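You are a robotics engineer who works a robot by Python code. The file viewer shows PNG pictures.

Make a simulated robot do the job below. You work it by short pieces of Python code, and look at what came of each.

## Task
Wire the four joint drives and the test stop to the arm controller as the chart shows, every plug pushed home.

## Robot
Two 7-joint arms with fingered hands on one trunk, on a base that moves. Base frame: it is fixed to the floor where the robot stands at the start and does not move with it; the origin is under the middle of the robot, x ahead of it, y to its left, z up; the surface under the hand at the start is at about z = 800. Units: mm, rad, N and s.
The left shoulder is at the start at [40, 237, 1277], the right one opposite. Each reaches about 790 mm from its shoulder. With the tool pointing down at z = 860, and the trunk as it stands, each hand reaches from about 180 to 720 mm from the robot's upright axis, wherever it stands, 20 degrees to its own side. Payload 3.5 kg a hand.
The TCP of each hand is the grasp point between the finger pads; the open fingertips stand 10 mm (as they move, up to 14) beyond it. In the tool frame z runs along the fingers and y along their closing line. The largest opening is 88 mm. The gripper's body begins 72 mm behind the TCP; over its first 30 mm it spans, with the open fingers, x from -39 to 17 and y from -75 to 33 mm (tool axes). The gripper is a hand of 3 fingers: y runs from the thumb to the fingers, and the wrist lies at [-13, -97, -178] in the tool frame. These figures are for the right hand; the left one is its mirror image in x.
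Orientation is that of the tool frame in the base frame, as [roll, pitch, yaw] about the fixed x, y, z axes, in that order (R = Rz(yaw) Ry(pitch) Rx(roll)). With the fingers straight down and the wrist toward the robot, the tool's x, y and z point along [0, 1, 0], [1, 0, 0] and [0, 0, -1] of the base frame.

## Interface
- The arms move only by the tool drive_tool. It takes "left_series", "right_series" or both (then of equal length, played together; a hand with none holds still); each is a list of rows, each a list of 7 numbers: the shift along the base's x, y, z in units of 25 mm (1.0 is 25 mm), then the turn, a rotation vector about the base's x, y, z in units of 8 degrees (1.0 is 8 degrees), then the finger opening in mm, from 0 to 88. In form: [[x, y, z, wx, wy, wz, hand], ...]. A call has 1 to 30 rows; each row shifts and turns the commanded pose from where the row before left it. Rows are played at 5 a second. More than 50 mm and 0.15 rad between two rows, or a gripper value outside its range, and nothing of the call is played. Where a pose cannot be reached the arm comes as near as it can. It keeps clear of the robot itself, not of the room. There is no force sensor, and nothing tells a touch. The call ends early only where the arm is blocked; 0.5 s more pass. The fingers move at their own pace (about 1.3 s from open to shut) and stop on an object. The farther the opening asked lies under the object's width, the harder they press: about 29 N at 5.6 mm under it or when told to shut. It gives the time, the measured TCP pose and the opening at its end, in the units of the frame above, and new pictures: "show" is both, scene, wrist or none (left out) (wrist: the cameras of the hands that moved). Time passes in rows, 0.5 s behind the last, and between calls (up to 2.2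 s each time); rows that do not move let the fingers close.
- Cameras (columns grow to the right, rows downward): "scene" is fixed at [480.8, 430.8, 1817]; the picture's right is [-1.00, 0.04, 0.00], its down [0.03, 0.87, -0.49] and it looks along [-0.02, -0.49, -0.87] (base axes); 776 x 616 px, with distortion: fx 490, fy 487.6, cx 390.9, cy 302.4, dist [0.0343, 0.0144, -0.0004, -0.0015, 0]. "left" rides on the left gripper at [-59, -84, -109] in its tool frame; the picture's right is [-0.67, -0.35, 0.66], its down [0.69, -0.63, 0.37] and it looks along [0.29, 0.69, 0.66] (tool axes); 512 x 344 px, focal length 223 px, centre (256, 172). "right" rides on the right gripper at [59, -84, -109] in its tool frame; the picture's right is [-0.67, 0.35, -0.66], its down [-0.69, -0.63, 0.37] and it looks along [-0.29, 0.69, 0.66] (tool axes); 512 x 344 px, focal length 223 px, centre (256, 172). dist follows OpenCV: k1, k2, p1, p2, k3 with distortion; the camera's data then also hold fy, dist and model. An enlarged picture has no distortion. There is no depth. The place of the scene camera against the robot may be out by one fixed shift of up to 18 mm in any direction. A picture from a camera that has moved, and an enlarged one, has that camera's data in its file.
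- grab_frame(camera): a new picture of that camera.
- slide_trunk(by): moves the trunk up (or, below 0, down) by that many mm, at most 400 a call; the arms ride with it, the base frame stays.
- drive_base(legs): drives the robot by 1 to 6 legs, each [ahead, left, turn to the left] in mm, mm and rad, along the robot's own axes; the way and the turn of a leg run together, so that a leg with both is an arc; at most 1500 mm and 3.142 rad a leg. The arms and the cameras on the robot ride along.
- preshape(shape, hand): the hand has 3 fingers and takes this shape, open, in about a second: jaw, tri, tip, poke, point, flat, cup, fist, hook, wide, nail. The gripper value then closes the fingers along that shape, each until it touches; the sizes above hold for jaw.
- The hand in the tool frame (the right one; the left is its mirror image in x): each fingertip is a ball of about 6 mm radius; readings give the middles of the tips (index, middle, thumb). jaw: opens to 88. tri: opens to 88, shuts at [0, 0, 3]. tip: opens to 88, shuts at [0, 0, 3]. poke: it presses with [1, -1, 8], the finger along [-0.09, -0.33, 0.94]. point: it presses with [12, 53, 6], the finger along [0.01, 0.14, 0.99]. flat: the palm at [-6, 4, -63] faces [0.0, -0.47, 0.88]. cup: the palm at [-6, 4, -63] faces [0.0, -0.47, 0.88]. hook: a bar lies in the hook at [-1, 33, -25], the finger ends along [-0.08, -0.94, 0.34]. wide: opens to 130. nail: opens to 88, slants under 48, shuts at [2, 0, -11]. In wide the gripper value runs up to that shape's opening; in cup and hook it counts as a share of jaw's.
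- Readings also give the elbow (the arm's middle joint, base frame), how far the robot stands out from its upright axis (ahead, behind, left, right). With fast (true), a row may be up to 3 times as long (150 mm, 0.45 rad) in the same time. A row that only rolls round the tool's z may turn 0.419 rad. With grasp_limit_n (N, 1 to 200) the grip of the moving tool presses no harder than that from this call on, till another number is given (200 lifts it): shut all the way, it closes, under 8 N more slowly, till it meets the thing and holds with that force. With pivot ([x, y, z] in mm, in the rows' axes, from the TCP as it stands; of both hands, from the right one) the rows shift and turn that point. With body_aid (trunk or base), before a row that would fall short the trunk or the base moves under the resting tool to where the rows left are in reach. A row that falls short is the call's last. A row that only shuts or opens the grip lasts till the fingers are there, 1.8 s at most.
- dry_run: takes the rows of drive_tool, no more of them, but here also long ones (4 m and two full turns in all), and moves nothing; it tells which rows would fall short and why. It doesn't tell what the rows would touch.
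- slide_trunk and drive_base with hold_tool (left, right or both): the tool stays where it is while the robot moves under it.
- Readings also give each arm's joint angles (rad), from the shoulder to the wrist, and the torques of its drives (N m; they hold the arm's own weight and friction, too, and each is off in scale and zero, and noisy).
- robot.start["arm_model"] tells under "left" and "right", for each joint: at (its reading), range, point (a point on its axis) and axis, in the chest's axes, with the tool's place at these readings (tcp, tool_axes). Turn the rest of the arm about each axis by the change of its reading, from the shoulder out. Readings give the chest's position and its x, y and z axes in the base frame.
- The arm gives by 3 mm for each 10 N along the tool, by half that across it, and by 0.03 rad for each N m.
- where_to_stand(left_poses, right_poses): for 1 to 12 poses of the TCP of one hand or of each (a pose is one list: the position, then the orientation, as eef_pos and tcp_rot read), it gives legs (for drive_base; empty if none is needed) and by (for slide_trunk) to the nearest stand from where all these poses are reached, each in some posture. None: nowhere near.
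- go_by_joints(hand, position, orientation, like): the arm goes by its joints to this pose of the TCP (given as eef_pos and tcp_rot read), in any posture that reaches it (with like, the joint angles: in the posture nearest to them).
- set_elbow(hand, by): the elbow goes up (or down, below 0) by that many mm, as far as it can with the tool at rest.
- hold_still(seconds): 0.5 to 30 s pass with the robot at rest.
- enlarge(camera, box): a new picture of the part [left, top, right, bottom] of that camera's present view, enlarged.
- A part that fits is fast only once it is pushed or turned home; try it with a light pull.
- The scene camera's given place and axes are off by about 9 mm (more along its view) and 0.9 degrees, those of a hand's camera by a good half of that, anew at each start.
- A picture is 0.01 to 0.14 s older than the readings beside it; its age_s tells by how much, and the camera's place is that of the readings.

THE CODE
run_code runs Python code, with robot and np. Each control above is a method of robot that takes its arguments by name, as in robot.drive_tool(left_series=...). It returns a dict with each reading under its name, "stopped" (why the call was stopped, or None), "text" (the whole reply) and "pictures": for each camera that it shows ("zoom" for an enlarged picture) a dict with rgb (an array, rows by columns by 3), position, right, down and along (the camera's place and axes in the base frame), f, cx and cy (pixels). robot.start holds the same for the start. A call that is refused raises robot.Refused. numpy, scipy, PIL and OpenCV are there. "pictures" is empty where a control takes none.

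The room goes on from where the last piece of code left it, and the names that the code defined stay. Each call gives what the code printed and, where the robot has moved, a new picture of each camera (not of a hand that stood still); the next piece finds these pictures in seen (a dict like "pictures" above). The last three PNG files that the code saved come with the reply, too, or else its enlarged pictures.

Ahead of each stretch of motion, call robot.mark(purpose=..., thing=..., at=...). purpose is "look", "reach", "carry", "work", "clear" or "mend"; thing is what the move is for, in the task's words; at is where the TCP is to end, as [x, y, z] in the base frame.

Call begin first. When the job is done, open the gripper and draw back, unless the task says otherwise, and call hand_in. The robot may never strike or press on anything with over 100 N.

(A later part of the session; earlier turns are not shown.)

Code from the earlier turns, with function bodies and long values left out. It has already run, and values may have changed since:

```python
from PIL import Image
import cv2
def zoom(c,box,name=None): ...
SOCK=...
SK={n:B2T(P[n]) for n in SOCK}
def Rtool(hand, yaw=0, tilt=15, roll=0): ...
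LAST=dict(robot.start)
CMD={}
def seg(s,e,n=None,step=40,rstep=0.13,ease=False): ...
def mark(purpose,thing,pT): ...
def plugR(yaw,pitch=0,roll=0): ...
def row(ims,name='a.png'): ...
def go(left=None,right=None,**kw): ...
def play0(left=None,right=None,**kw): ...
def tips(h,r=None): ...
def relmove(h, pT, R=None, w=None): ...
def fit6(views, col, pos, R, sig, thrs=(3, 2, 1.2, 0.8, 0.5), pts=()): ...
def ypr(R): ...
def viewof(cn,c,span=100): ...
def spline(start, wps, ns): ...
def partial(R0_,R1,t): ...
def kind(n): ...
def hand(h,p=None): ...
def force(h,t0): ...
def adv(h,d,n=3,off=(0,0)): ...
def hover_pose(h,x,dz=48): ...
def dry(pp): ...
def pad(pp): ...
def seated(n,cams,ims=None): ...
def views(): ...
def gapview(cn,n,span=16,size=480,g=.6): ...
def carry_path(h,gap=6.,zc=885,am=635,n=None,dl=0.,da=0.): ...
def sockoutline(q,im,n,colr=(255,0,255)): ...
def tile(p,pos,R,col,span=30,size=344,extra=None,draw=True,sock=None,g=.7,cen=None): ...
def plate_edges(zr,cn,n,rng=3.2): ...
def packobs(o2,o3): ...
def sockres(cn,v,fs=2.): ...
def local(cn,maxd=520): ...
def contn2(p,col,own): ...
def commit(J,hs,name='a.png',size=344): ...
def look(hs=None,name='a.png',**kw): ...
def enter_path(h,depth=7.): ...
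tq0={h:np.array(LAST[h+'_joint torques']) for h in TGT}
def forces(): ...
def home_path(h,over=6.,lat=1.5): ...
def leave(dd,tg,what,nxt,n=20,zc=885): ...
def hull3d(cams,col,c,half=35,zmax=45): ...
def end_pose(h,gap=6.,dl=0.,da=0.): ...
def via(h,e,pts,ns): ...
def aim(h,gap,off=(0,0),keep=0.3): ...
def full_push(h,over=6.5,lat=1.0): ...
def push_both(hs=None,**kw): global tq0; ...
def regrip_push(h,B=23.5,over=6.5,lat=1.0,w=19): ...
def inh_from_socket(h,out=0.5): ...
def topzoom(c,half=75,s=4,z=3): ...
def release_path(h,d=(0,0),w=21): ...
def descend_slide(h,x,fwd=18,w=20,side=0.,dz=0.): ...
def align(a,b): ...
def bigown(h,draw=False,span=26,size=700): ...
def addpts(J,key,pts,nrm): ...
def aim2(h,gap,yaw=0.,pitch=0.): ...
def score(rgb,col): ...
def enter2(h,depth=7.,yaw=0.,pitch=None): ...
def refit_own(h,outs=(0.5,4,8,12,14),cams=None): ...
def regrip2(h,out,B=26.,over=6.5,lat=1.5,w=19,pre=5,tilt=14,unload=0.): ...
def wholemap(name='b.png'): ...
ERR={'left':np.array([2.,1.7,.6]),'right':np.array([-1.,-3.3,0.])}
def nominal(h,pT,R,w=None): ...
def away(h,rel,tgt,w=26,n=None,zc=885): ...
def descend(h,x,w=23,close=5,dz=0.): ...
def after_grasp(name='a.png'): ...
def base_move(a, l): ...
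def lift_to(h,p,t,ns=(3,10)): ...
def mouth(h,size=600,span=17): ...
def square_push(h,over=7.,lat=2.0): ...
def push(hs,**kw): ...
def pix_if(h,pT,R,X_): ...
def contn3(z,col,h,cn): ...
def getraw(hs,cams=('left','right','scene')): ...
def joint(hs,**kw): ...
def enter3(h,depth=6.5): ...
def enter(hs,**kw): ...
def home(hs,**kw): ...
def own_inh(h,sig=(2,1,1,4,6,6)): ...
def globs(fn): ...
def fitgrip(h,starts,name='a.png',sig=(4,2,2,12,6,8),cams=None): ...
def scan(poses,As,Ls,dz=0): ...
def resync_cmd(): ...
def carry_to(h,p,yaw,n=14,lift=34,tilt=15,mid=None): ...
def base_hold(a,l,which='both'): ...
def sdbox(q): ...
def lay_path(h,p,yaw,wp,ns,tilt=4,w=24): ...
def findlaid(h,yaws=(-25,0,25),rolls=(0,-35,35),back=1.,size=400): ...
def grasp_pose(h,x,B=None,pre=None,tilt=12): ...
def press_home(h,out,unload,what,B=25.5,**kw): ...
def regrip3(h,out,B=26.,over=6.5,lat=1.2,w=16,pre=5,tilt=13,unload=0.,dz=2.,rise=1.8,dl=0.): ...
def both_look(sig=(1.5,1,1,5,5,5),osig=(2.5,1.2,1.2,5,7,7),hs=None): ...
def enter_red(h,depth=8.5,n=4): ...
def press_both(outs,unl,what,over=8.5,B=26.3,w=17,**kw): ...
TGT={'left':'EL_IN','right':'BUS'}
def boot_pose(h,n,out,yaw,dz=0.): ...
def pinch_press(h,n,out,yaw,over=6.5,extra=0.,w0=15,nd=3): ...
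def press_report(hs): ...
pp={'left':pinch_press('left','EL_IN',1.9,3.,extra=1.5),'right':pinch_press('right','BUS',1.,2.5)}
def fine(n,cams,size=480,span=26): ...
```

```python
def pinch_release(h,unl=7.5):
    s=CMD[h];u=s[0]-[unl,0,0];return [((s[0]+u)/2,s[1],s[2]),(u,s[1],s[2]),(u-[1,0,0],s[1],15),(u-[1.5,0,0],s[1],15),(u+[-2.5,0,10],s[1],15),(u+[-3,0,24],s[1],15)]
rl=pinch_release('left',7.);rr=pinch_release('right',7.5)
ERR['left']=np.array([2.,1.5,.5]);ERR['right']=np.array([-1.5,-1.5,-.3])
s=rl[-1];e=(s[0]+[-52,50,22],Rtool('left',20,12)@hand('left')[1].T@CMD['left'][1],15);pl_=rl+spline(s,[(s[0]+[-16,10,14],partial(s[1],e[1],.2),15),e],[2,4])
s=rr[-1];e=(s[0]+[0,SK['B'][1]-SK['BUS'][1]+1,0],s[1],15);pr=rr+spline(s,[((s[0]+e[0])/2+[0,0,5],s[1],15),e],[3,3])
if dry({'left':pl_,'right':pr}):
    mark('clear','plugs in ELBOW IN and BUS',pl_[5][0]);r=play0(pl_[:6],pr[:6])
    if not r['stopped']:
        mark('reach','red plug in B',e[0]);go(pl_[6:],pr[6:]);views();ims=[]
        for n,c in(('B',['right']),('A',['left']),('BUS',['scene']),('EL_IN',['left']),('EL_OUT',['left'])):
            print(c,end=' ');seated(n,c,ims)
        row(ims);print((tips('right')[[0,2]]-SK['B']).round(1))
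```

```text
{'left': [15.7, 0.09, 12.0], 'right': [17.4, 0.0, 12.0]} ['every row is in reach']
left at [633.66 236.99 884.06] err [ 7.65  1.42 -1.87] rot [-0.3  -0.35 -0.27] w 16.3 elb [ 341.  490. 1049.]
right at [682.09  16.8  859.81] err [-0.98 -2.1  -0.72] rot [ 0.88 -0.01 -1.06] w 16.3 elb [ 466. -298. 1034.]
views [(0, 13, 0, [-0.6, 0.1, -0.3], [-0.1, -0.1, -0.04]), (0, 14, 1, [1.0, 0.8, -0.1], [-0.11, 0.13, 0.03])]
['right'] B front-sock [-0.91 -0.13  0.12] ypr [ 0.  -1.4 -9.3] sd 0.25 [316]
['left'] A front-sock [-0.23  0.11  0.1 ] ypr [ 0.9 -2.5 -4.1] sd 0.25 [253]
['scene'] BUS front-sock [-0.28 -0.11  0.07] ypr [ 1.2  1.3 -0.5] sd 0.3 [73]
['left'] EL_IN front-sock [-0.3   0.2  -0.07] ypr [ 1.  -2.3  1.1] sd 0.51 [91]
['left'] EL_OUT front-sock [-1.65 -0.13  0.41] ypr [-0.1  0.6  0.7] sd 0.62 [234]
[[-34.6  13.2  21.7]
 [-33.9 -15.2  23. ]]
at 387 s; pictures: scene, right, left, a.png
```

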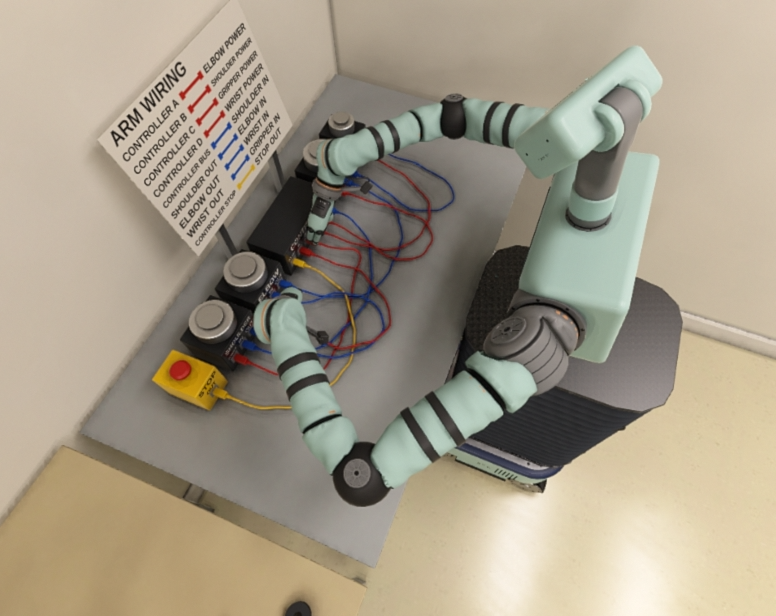

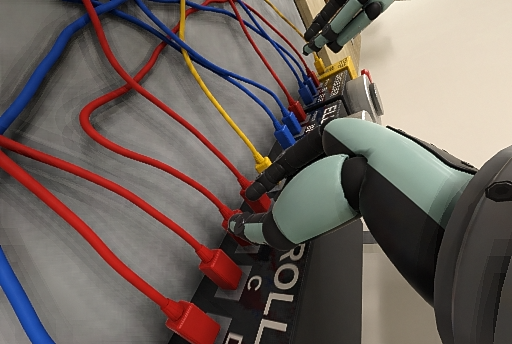

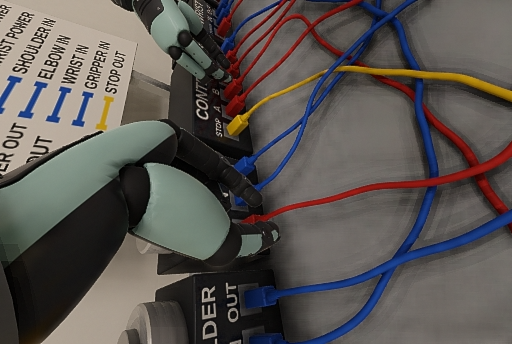

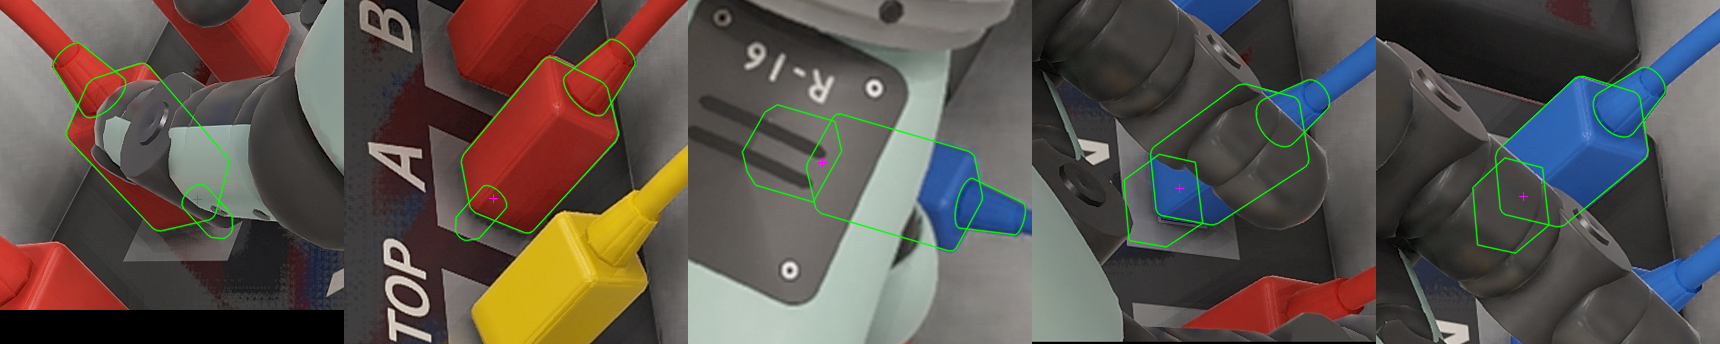

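```python
TGT={'right':'B'};COL='red';h='right';tq0[h]=np.array(LAST[h+'_joint torques']);pr=pinch_press(h,'B',.9,0.,over=8.);pr=[(q[0]+[0,0,.5*min(1,i/3)],q[1],q[2]) for i,q in enumerate(pr)]
if dry({h:pr}):
    mark('work','red plug pressed home in B',SK['B']-[32,0,-3]);go(None,pr);press_report([h])
    Image.fromarray(np.vstack([fine('B',('right','left','scene'),size=420),fine('EL_OUT',('right','left','scene'),size=420),fine('A',('left','scene'),size=420)])).save('b.png')
```

```text
{'right': [6.0, 0.0, 11.0]} ['every row is in reach']
right at [686.67  19.67 837.93] err [-6.66 -0.19 -0.75] rot [ 0.97  0.06 -1.06] w 2.7 elb [ 463. -286. 1018.]
views [(0, 12, 0, [0.4, -0.4, 0.1], [0.01, 0.08, 0.04]), (0, 11, 0, [0.8, 1.5, -0.5], [-0.14, 0.07, -0.03])]
B front-sock [-0.16  0.01  0.17] ypr [-1.7 -0.8 -5.5] sd 0.32 [143]
   F [11.5  0.4 -0.4] tips [[-29.8, 6.0, -1.2], [-31.9, -9.3, -1.3]]
B [-0.15  0.02  0.2 ] [-0.9  0.1 -5.7] [148, 102, 12] spread 0.01
EL_OUT [-0.85 -0.13  0.31] [ 1.4 -0.5  3.9] [235, 225, 129] spread 0.01
A [-0.4   0.26  0.07] [ 0.9 -2.5  0.2] [241, 198] spread 0.03
at 391 s; pictures: scene, right, a.png, b.png
```

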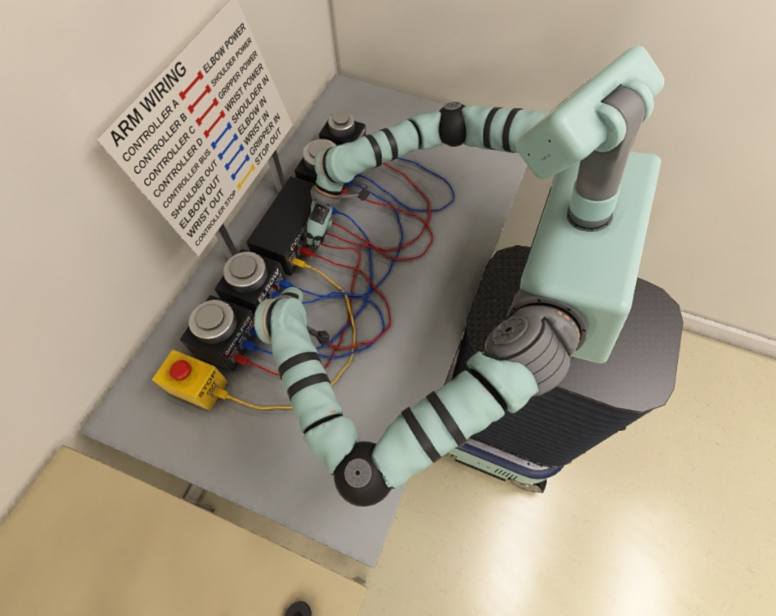

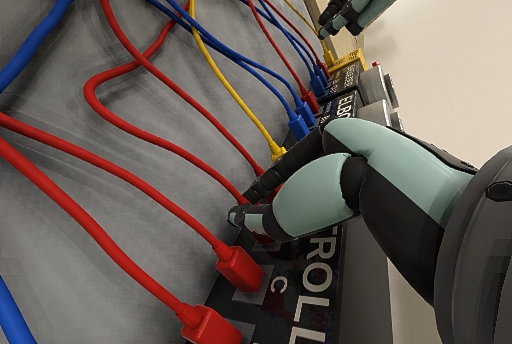

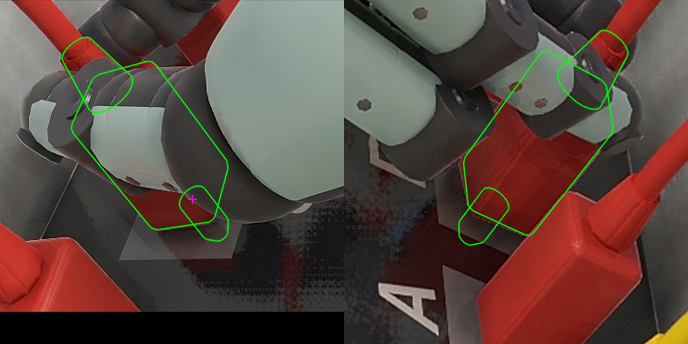

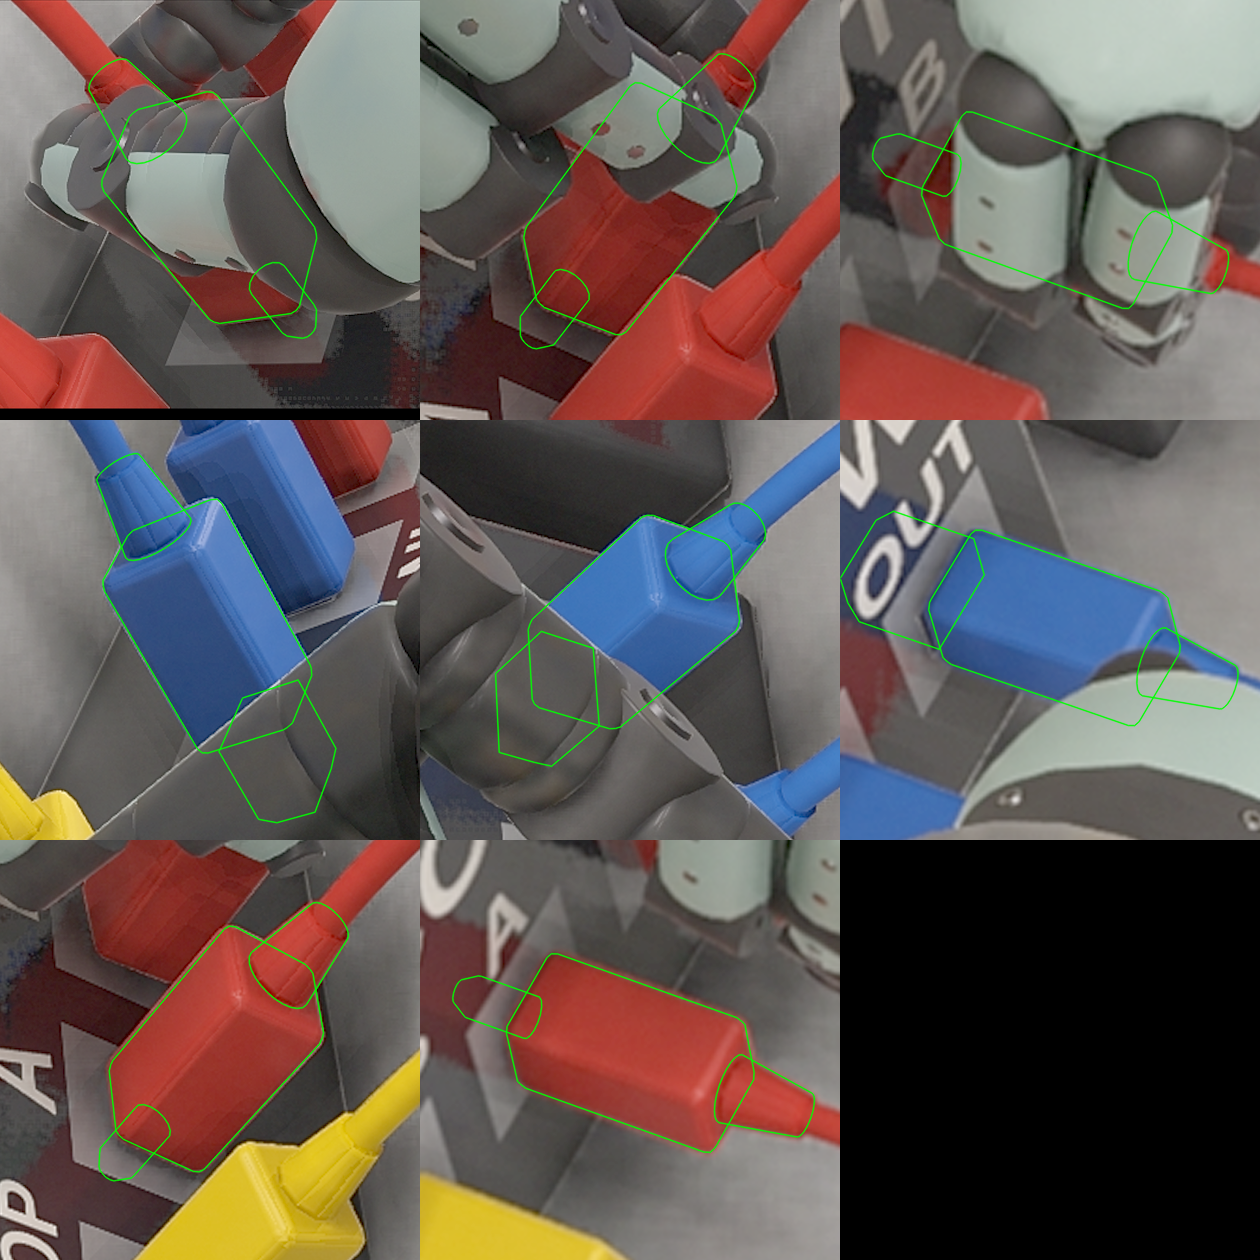

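```python
rr=pinch_release('right',6.5);s=rr[-1];Rr=Rtool('right',-18,12)@hand('right')[1].T@CMD['right'][1];e=(s[0]+[-75,-85,35],Rr,40)
pr=rr+spline(s,[(s[0]+[-20,-14,18],partial(s[1],Rr,.15),22),e],[2,5])
h='left';s=CMD[h];e2=relmove(h,*boot_pose(h,'EL_OUT',.9,1.4,24),15)
pl_=[s]*6+spline(s,[((s[0]+e2[0])/2+[0,0,6],partial(s[1],e2[1],.55),15),e2],[4,3])
if dry({'left':pl_,'right':pr}):
    mark('clear','red plug in B',pr[-1][0]);r=play0(None,pr[:6])
    if not r['stopped']:
        mark('reach','blue plug in ELBOW OUT',e2[0]);go(pl_[6:],pr[6:]);views();ims=[]
        for n,c in(('EL_OUT',['left']),('EL_OUT',['right']),('B',['scene']),('A',['scene']),('C',['scene'])):
            print(c,end=' ');seated(n,c,ims)
        row(ims);print((tips('left')[[0,2]]-SK['EL_OUT']).round(1))
```

```text
{'left': [19.3, 0.056, 13.0], 'right': [21.7, 0.071, 13.0]} ['every row is in reach']
left at [683.98 149.1  864.97] err [ 8.36 -0.91  1.94] rot [-0.45 -0.53 -0.4 ] w 16.3 elb [ 415.  402. 1022.]
right at [607.12 -68.39 896.09] err [-1.7  -3.25 -1.59] rot [ 0.87 -0.31 -0.99] w 39.9 elb [ 420. -410. 1061.]
views [(0, 5, 0, [-0.1, 0.9, -0.8], [-0.1, 0.01, 0.02]), (0, 7, 0, [0.6, 0.4, -0.1], [-0.12, 0.06, -0.03])]
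['left'] EL_OUT front-sock [-0.67  0.05  0.06] ypr [1.5 0.1 2.7] sd 0.28 [288]
['right'] EL_OUT front-sock [-0.28 -0.    0.08] ypr [ 1.9 -0.5  3.4] sd 0.28 [168]
['scene'] B front-sock [-0.2  -0.2   0.14] ypr [-0.1 -0.1  0.7] sd 0.25 [198]
['scene'] A front-sock [-0.66 -0.13  0.09] ypr [-0.7 -0.8  4.9] sd 0.24 [198]
['scene'] C front-sock [-0.16 -0.16  0.12] ypr [-0.2 -0.1  3.7] sd 0.24 [198]
[[-32.9 -15.8  26.5]
 [-33.5  13.   27.8]]
at 396 s; pictures: scene, right, left, a.png
```

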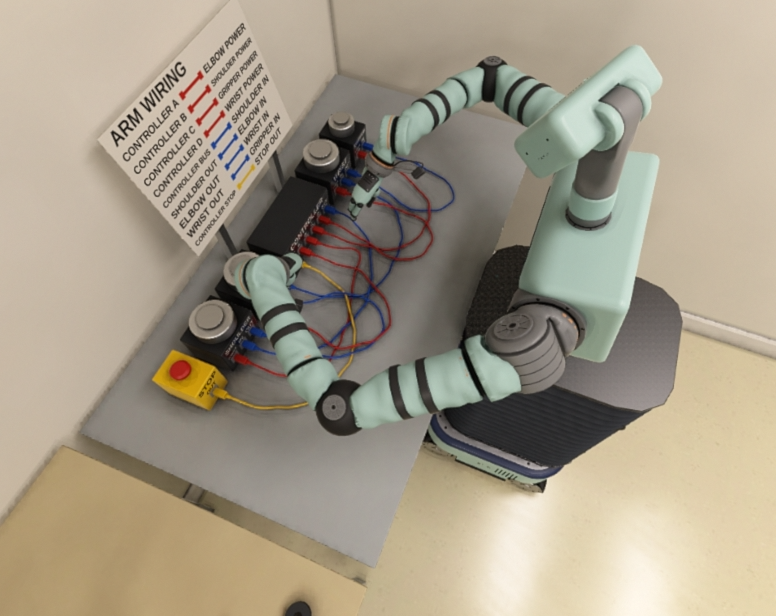

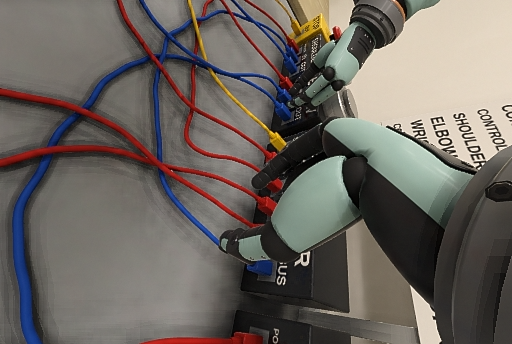

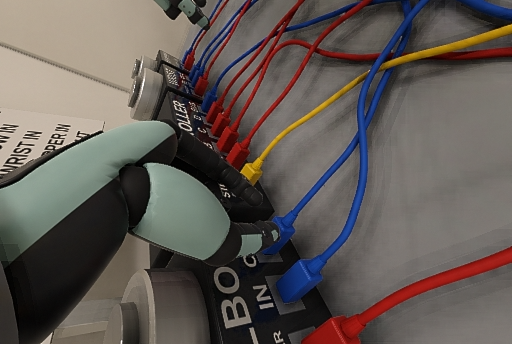

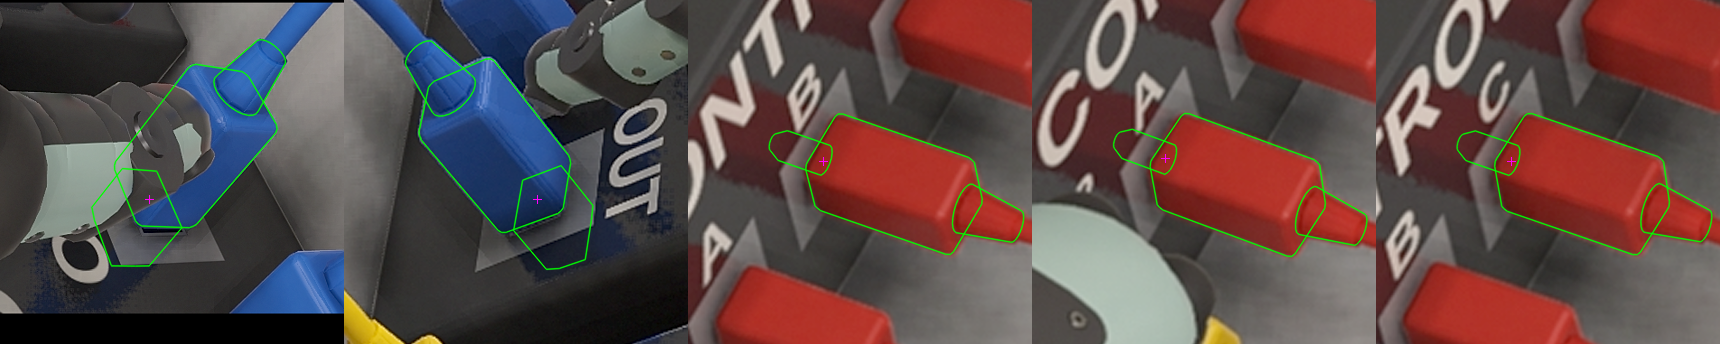

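```python
TGT={'left':'EL_OUT'};COL='blue';h='left';tq0[h]=np.array(LAST[h+'_joint torques']);pl_=pinch_press(h,'EL_OUT',.6,1.5,over=6.5,extra=1.);pl_=[(q[0]+np.array([0,1.2,-.5])*min(1,i/4),q[1],q[2]) for i,q in enumerate(pl_)]
if dry({h:pl_}):
    mark('work','blue plug pressed home in ELBOW OUT',SK['EL_OUT']-[32,0,-3]);go(pl_,None);press_report([h])
    Image.fromarray(fine('EL_OUT',('left','right','scene'),size=480)).save('b.png')
```

```text
{'left': [8.6, 0.0, 11.0]} ['every row is in reach']
left at [687.34 153.41 832.37] err [ 4.01  0.83 -3.01] rot [-0.26 -0.31 -0.64] w 5.2 elb [ 414.  400. 1007.]
views [(0, 4, 0, [-0.1, 0.7, -0.5], [-0.06, -0.02, -0.0]), (0, 4, 1, [0.5, 0.5, -0.0], [-0.09, 0.07, -0.01])]
EL_OUT front-sock [ 0.79 -0.17  0.22] ypr [ 2.9  4.4 -0.6] sd 0.39 [114]
   F [10.1  1.1  7.8] tips [[-32.3, 0.3, -4.8], [-34.6, 4.8, -4.1]]
EL_OUT [-1.01  0.2   0.8 ] [-1.1  7.9 -0.4] [116, 76, 0] spread 1.77
at 399 s; pictures: scene, left, a.png, b.png
```

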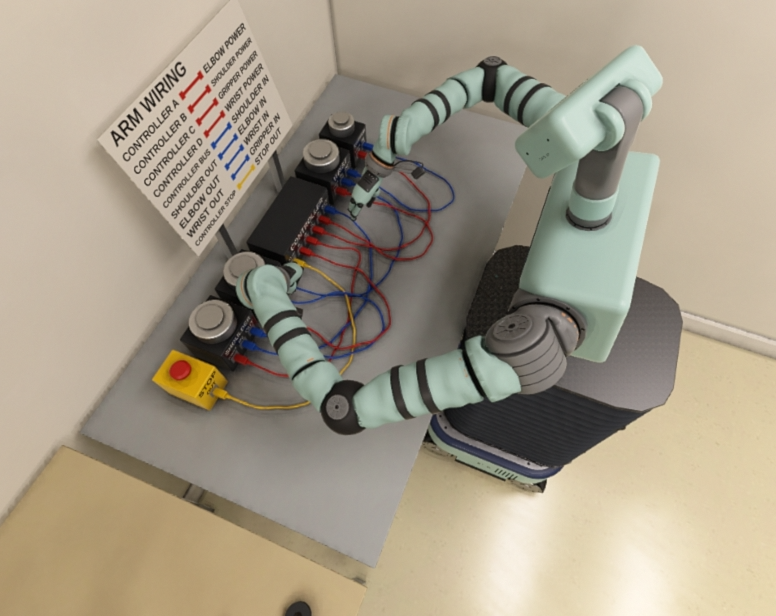

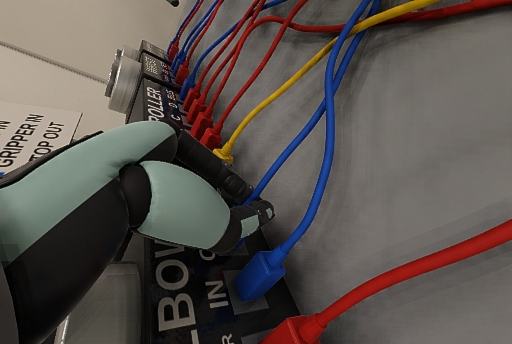

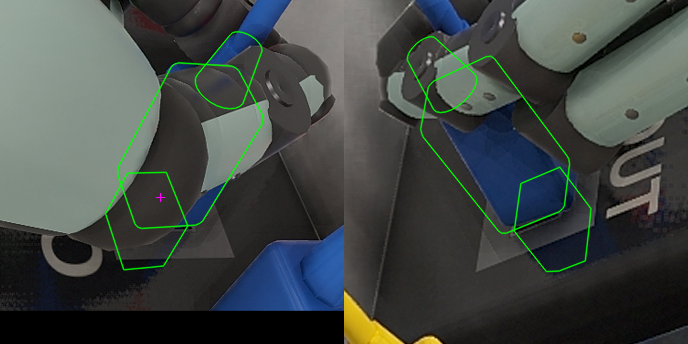

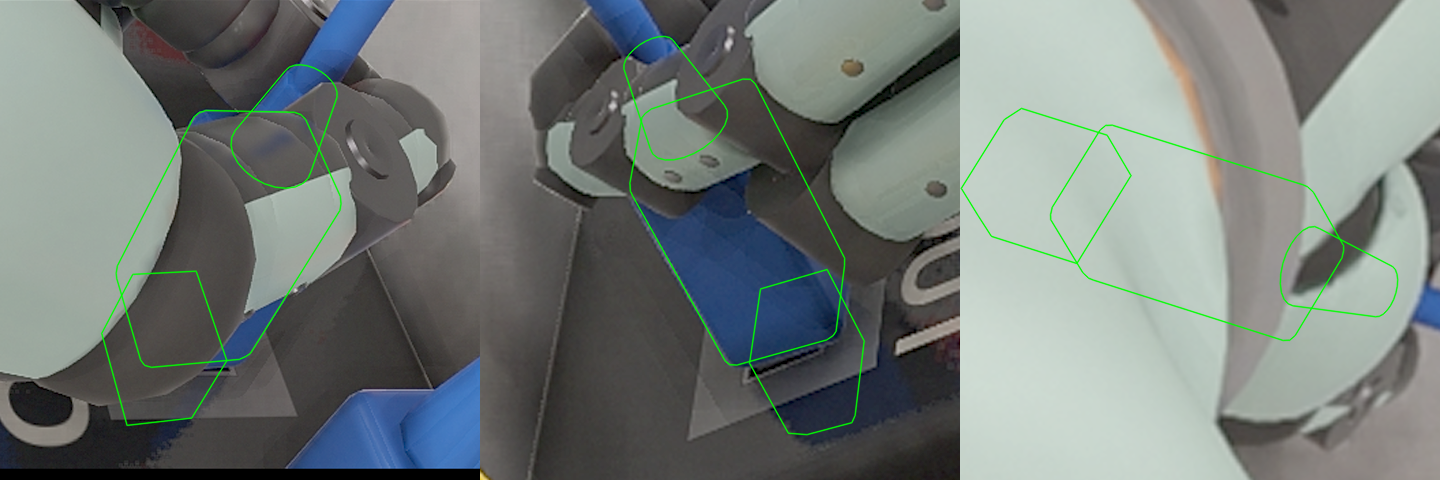

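```python
s=CMD['left'];u=s[0]+[-4,0,-1.5];v_=s[0]+[-9.5,-.8,3.3]
mark('mend','blue plug in ELBOW OUT, pinch set anew',SK['EL_OUT']-[36,0,-4])
go([(u,s[1],3),(u,s[1],15),(u+[-2,0,1],s[1],15),(v_,s[1],15),(v_,s[1],15)],None);press_report(['left']);Image.fromarray(fine('EL_OUT',('left','right','scene'),size=480)).save('b.png')
```

```text
left at [681.92 154.48 838.8 ] err [8.09 2.7  0.12] rot [-0.32 -0.48 -0.51] w 15.2 elb [ 410.  405. 1009.]
views [(0, 4, 0, [-0.5, -0.2, -0.1], [0.01, -0.08, -0.02]), (0, 3, 0, [0.5, 0.5, -0.3], [-0.08, 0.07, -0.03])]
EL_OUT front-sock [-1.09 -0.26  0.38] ypr [ 1.2  1.6 -0.5] sd 0.52 [157]
   F [-0.1 -0.7 -0.7] tips [[-36.2, -12.3, 0.6], [-35.3, 15.9, 0.9]]
EL_OUT [-0.83 -0.21  0.46] [1.9 0.8 0.5] [169, 92, 0] spread 0.02
at 401 s; pictures: scene, left, a.png, b.png
```

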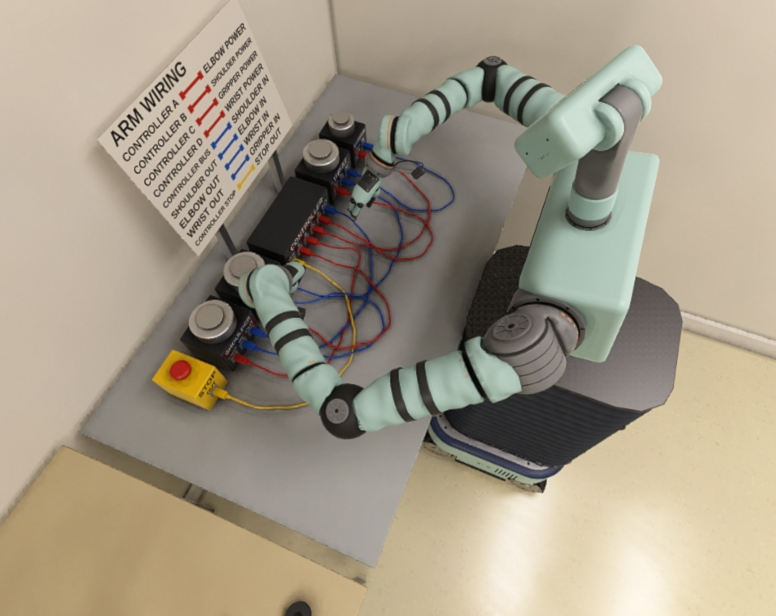

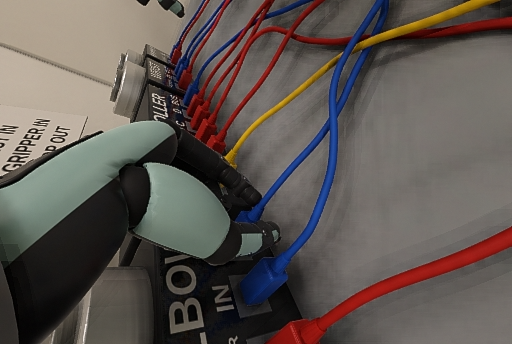

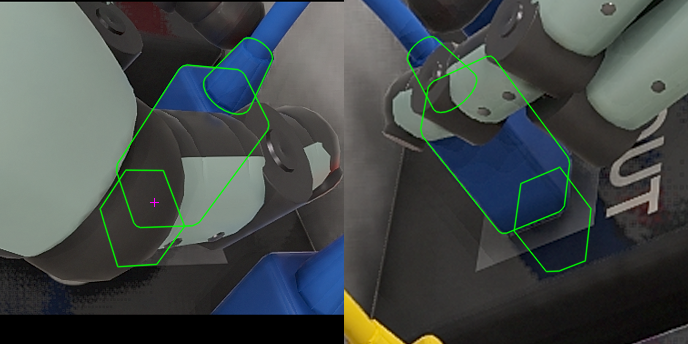

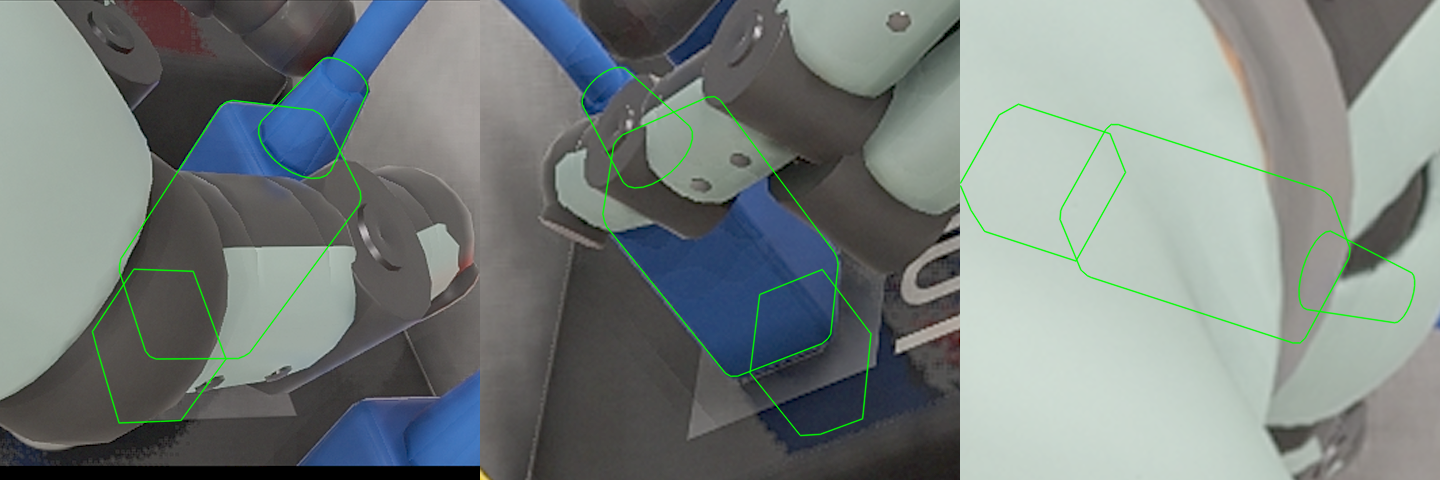

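```python
s=CMD['left'];d=s[0]+[0,-1.8,1.5];R=s[1]
mark('work','blue plug pressed home in ELBOW OUT',SK['EL_OUT']-[32,0,-4])
go([(d,R,15),(d,R,3),(d,R,3)]+seg((d,R,3),(d+[11.5,.6,0],R,3),n=5),None);press_report(['left']);Image.fromarray(fine('EL_OUT',('left','right','scene'),size=480)).save('b.png')
```

```text
left at [687.45 151.77 841.19] err [2.12 1.19 1.01] rot [-0.42 -0.29 -0.6 ] w 4.0 elb [ 416.  396. 1009.]
views [(0, 3, 0, [-0.1, 0.0, -0.2], [-0.01, -0.0, 0.01]), (0, 4, 0, [0.7, 0.6, -0.0], [-0.12, 0.1, 0.0])]
EL_OUT front-sock [ 0.02  0.21 -0.1 ] ypr [0.5 0.2 1.5] sd 0.42 [97]
   F [14.7 -0.2 -1.4] tips [[-31.7, -7.4, 1.8], [-34.6, 8.3, 2.2]]
EL_OUT [-0.34  0.21  0.04] [ 0.3 -0.1  4.2] [106, 123, 0] spread 0.05
at 404 s; pictures: scene, left, a.png, b.png
```

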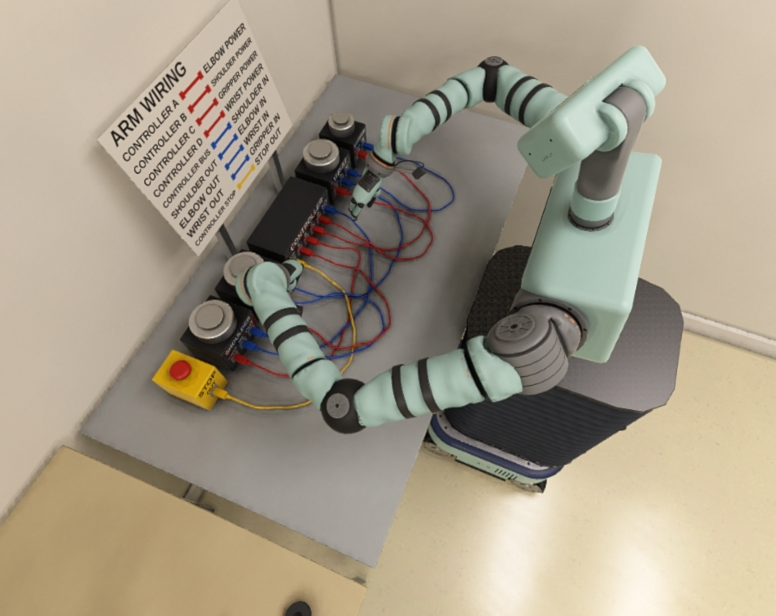

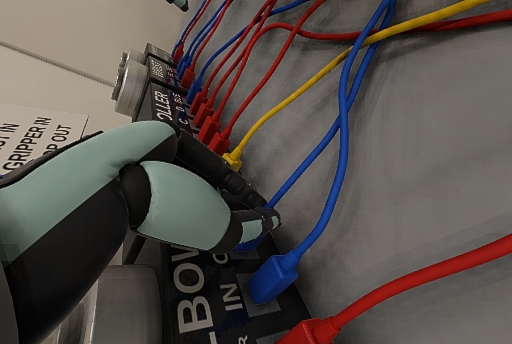

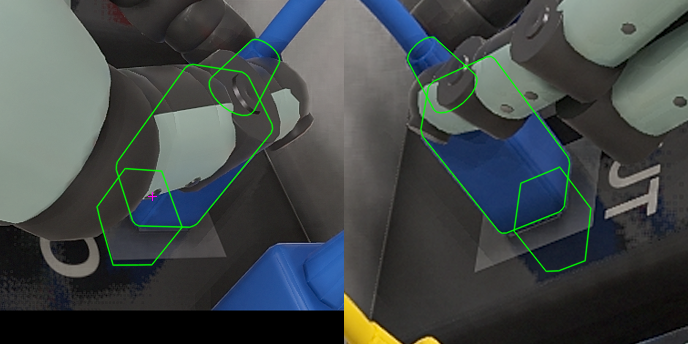

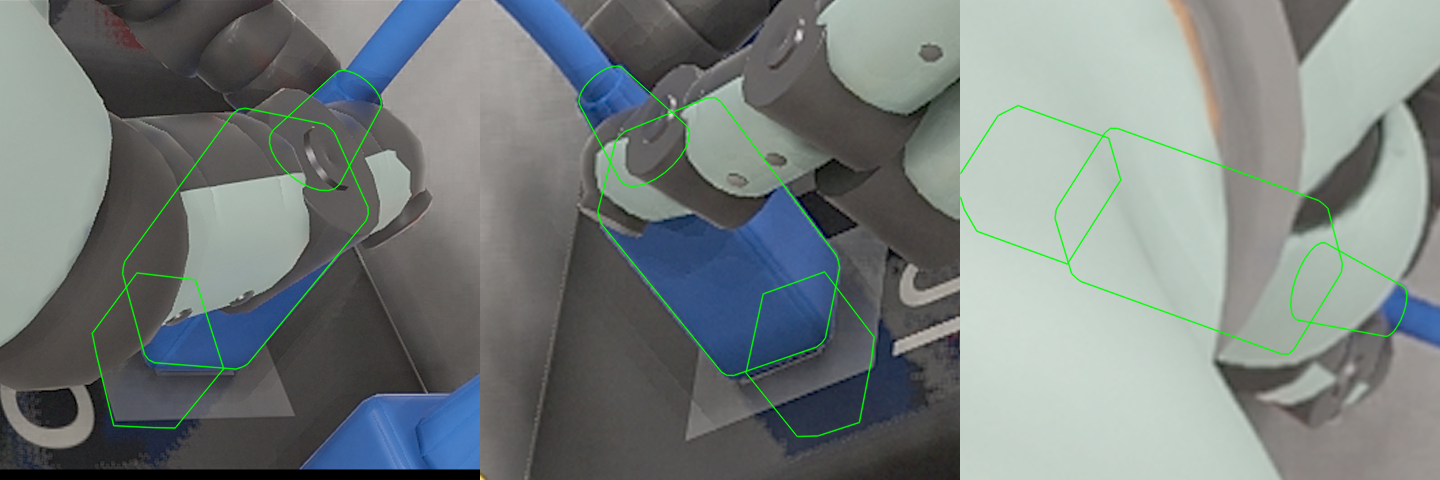

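```python
rl=pinch_release('left',7.);s=rl[-1];Rr=Rtool('left',12,12)@hand('left')[1].T@CMD['left'][1];e=(s[0]+[-95,300,35],Rr,60)
pl_=rl+spline(s,[(s[0]+[-24,18,20],partial(s[1],Rr,.1),22),e],[2,11])
print([(n,pix_if('left',np.array([585,450,900.]),Rtool('left',12,12),SK[n])[0].tolist()) for n in('S_OUT','SH_P','SH_IN','SH_OUT','EL_P')])
def survey(name='a.png'):
    views();ims=[]
    for n in SOCK: seated(n,['scene'],ims)
    ims=[cv2.resize(i,(280,280)) for i in ims];Image.fromarray(np.vstack([np.hstack(ims[i*6:i*6+6]) for i in range(3)])).save(name)
if dry({'left':pl_}):
    mark('clear','blue plug in ELBOW OUT',e[0]);go(pl_,None);survey();ims=[]
    for n in('S_OUT','SH_P','SH_IN','SH_OUT','EL_P','EL_IN'):
        print('left',end=' ');seated(n,['left'],ims)
    row([cv2.resize(i,(280,280)) for i in ims],'b.png')
```

```text
[('S_OUT', [232.0, 260.0]), ('SH_P', [222.0, 203.0]), ('SH_IN', [219.0, 184.0]), ('SH_OUT', [216.0, 167.0]), ('EL_P', [212.0, 140.0])]
{'left': [38.5, 0.023, 19.0]} ['every row is in reach']
left at [585.79 452.54 897.62] err [ 5.46  1.96 -1.56] rot [-0.43 -0.37 -0.27] w 61.2 elb [ 252.  537. 1094.]
views [(0, 8, 0, [-0.7, 0.8, -0.2], [-0.12, -0.13, -0.02]), (0, 13, 1, [1.1, 0.2, 0.0], [-0.06, 0.13, -0.05])]
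S_OUT front-sock [-0.72  0.11 -0.01] ypr [-0.3 -0.1 11.4] sd 0.33 [121]
SH_P front-sock [-0.62  0.06  0.01] ypr [-0.5 -0.8  7.3] sd 0.26 [215]
SH_IN front-sock [-0.65 -0.23  0.07] ypr [-0.2  0.5  3.7] sd 0.29 [185]
SH_OUT front-sock [-0.54  0.13 -0.03] ypr [-0.4  0.4  3.7] sd 0.28 [185]
EL_P front-sock [-0.84 -0.07  0.04] ypr [ 0.6 -0.2  9.2] sd 0.25 [208]
EL_IN front-sock [-0.78 -0.04  0.02] ypr [-0.6  0.4  4.1] sd 0.26 [184]
EL_OUT front-sock [-0.36  0.09 -0.04] ypr [-0.3  0.7  2.9] sd 0.27 [182]
C_STOP front-sock [-0.51 -0.08  0.05] ypr [ -1.2  -0.9 -17.7] sd 0.28 [190]
A front-sock [-0.72 -0.11  0.07] ypr [-0.8 -0.6  6.8] sd 0.27 [188]
B front-sock [-0.24 -0.16  0.11] ypr [-0.  -0.2  2.8] sd 0.26 [194]
C front-sock [-0.11 -0.13  0.1 ] ypr [-0.1 -0.3  6. ] sd 0.25 [195]
D front-sock [-0.24 -0.02  0.04] ypr [-0.6 -0.8  9.1] sd 0.23 [195]
BUS front-sock [-0.34 -0.07  0.06] ypr [0.5 1.8 1.2] sd 0.26 [171]
WR_P front-sock [-0.15  0.    0.03] ypr [ 0.2 -0.3  4.9] sd 0.22 [191]
WR_IN front-sock [-0.23 -0.07  0.05] ypr [-0.9  0.4 -0.6] sd 0.25 [168]
WR_OUT front-sock [-0.53  0.1  -0.09] ypr [-1.1 -0.6 -0.8] sd 0.24 [169]
GR_P front-sock [ 0.01 -0.03  0.04] ypr [-0.1  0.2  1.9] sd 0.21 [110]
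GR_IN front-sock [-0.37 -0.13  0.1 ] ypr [-1.  -0.9 -3.4] sd 0.27 [113]
left S_OUT front-sock [-0.2  0.   0. ] ypr [0. 0. 0.] sd 3.0 [0]
left SH_P front-sock [-1.63  0.13 -0.  ] ypr [-0.9 -0.5  2.3] sd 0.65 [161]
left SH_IN front-sock [-0.23 -0.03  0.05] ypr [-0.3 -0.3 -0.3] sd 3.0 [28]
left SH_OUT front-sock [-0.43 -0.05  0.09] ypr [0.3 0.1 0.2] sd 0.55 [56]
left EL_P front-sock [-0.42  0.04  0.15] ypr [ 1.4 -1.8 -2.2] sd 0.27 [241]
left EL_IN front-sock [-0.52 -0.05  0.19] ypr [-0.3 -1.2 -3.6] sd 0.33 [133]
at 409 s; pictures: scene, left, a.png, b.png
```

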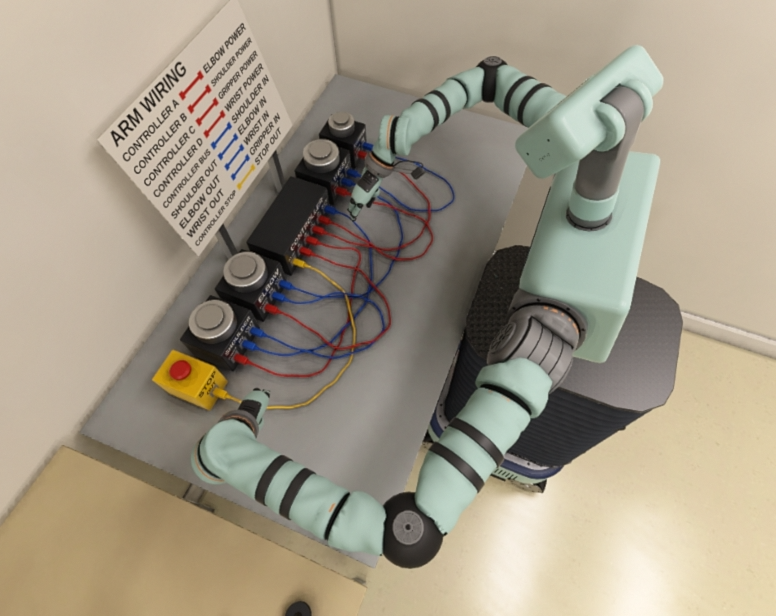

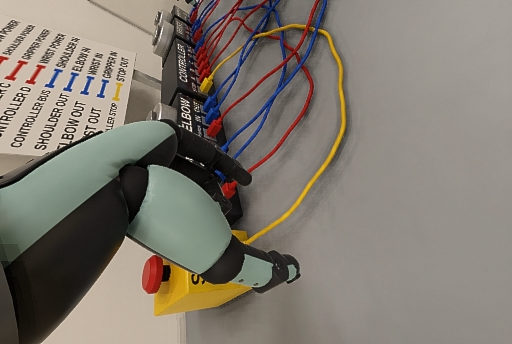

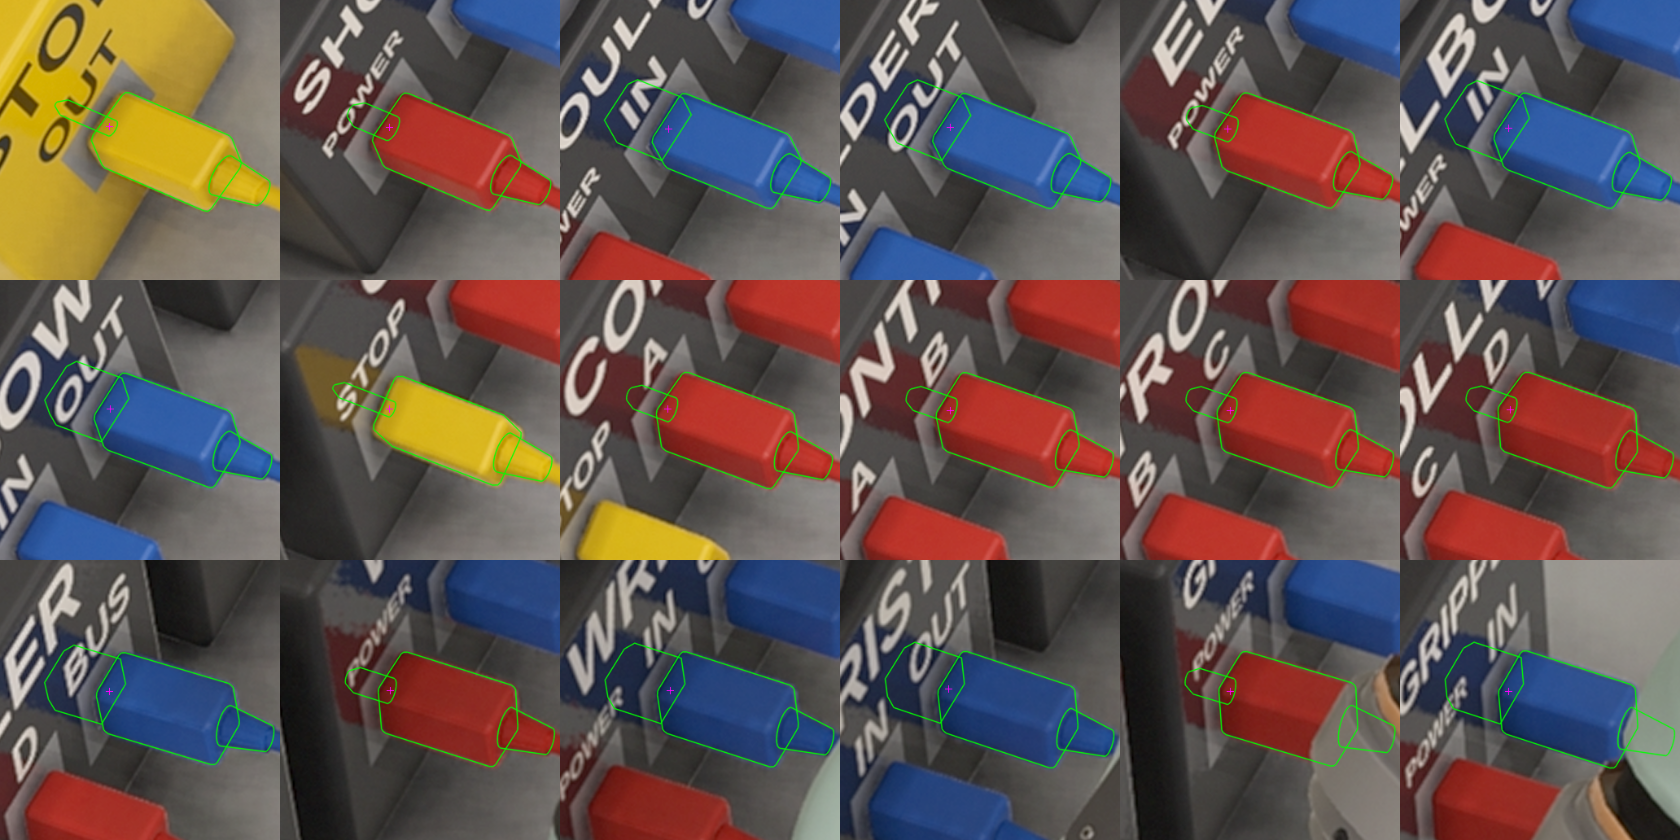

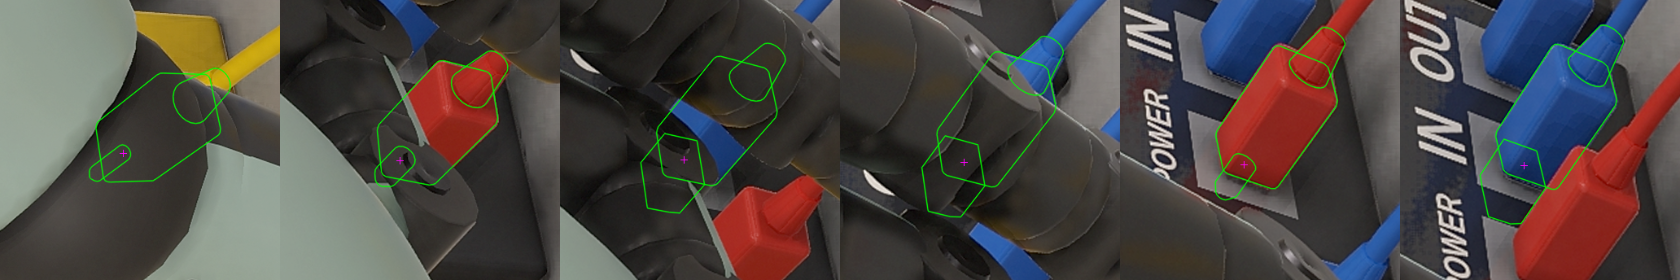

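```python
pp={}
for h,d in(('left',[-55,-15,55]),('right',[-75,-95,60])):
    s=CMD[h];pp[h]=[(q[0],q[1],88) for q in spline(s,[(s[0]+np.array(d)*.5+[0,0,8],s[1],88),(s[0]+d,s[1],88)],[3,3])]
if dry(pp):
    mark('clear','finished wiring',pp['right'][-1][0]);go(pp['left'],pp['right'])
survey('a.png');wholemap('b.png')
Image.fromarray(np.hstack([zoom('scene',[90,0,310,260])['rgb'][:600],zoom('scene',[140,330,260,425])['rgb'][:600]]) if False else zoom('scene',[20,0,350,262])['rgb']).save('c.png')
```

```text
{'left': [16.7, 0.0, 6.0], 'right': [24.9, 0.0, 6.0]} ['every row is in reach']
left at [533.99 436.82 952.45] err [ 8.66  1.24 -1.73] rot [-0.44 -0.26 -0.22] w 87.9 elb [ 206.  534. 1189.]
right at [ 531.45 -160.41  956.87] err [-2.38 -0.27 -0.82] rot [ 0.82 -0.38 -0.97] w 81.3 elb [ 327. -493. 1133.]
views [(0, 5, 0, [-0.5, 0.2, -0.3], [-0.04, -0.07, 0.07]), (0, 15, 0, [0.4, 0.7, -0.0], [-0.16, 0.07, -0.02])]
S_OUT front-sock [-0.73  0.13 -0.02] ypr [-0.3  0.1 11.2] sd 0.32 [122]
SH_P front-sock [-0.63  0.06  0.01] ypr [-0.5 -0.8  7.2] sd 0.26 [214]
SH_IN front-sock [-0.56 -0.24  0.08] ypr [-0.2  0.2  3.4] sd 0.28 [186]
SH_OUT front-sock [-0.55  0.13 -0.03] ypr [-0.4  0.4  3.5] sd 0.28 [185]
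EL_P front-sock [-0.82 -0.07  0.04] ypr [ 0.5 -0.2  9.5] sd 0.25 [205]
EL_IN front-sock [-0.76 -0.03  0.02] ypr [-0.5  0.3  4.5] sd 0.28 [183]
EL_OUT front-sock [-0.38  0.08 -0.03] ypr [-0.4  0.7  3.3] sd 0.27 [182]
C_STOP front-sock [-0.52 -0.09  0.06] ypr [ -1.1  -1.1 -17.1] sd 0.27 [192]
A front-sock [-0.59 -0.11  0.07] ypr [-0.6 -1.   6. ] sd 0.25 [197]
B front-sock [-0.13 -0.16  0.11] ypr [ 0.  -0.3  1.9] sd 0.25 [199]
C front-sock [-0.06 -0.18  0.13] ypr [-0.2 -0.2  4.7] sd 0.24 [195]
D front-sock [-0.19 -0.08  0.08] ypr [-0.7 -0.6  9. ] sd 0.24 [190]
BUS front-sock [-0.39 -0.15  0.1 ] ypr [0.7 1.5 1.3] sd 0.25 [169]
WR_P front-sock [-0.15 -0.1   0.11] ypr [ 0.2 -0.5  6.2] sd 0.23 [188]
WR_IN front-sock [-0.29 -0.1   0.09] ypr [-0.6  0.1  1.6] sd 0.25 [168]
WR_OUT front-sock [-0.51  0.1  -0.08] ypr [-1.  -0.6  0.8] sd 0.25 [169]
GR_P front-sock [-0.05 -0.05  0.08] ypr [ 0.1 -0.4  2.4] sd 0.21 [183]
GR_IN front-sock [-0.35 -0.13  0.09] ypr [-1.1 -0.2 -3.9] sd 0.24 [160]
at 423 s; pictures: scene, right, left, a.png, b.png, c.png
```

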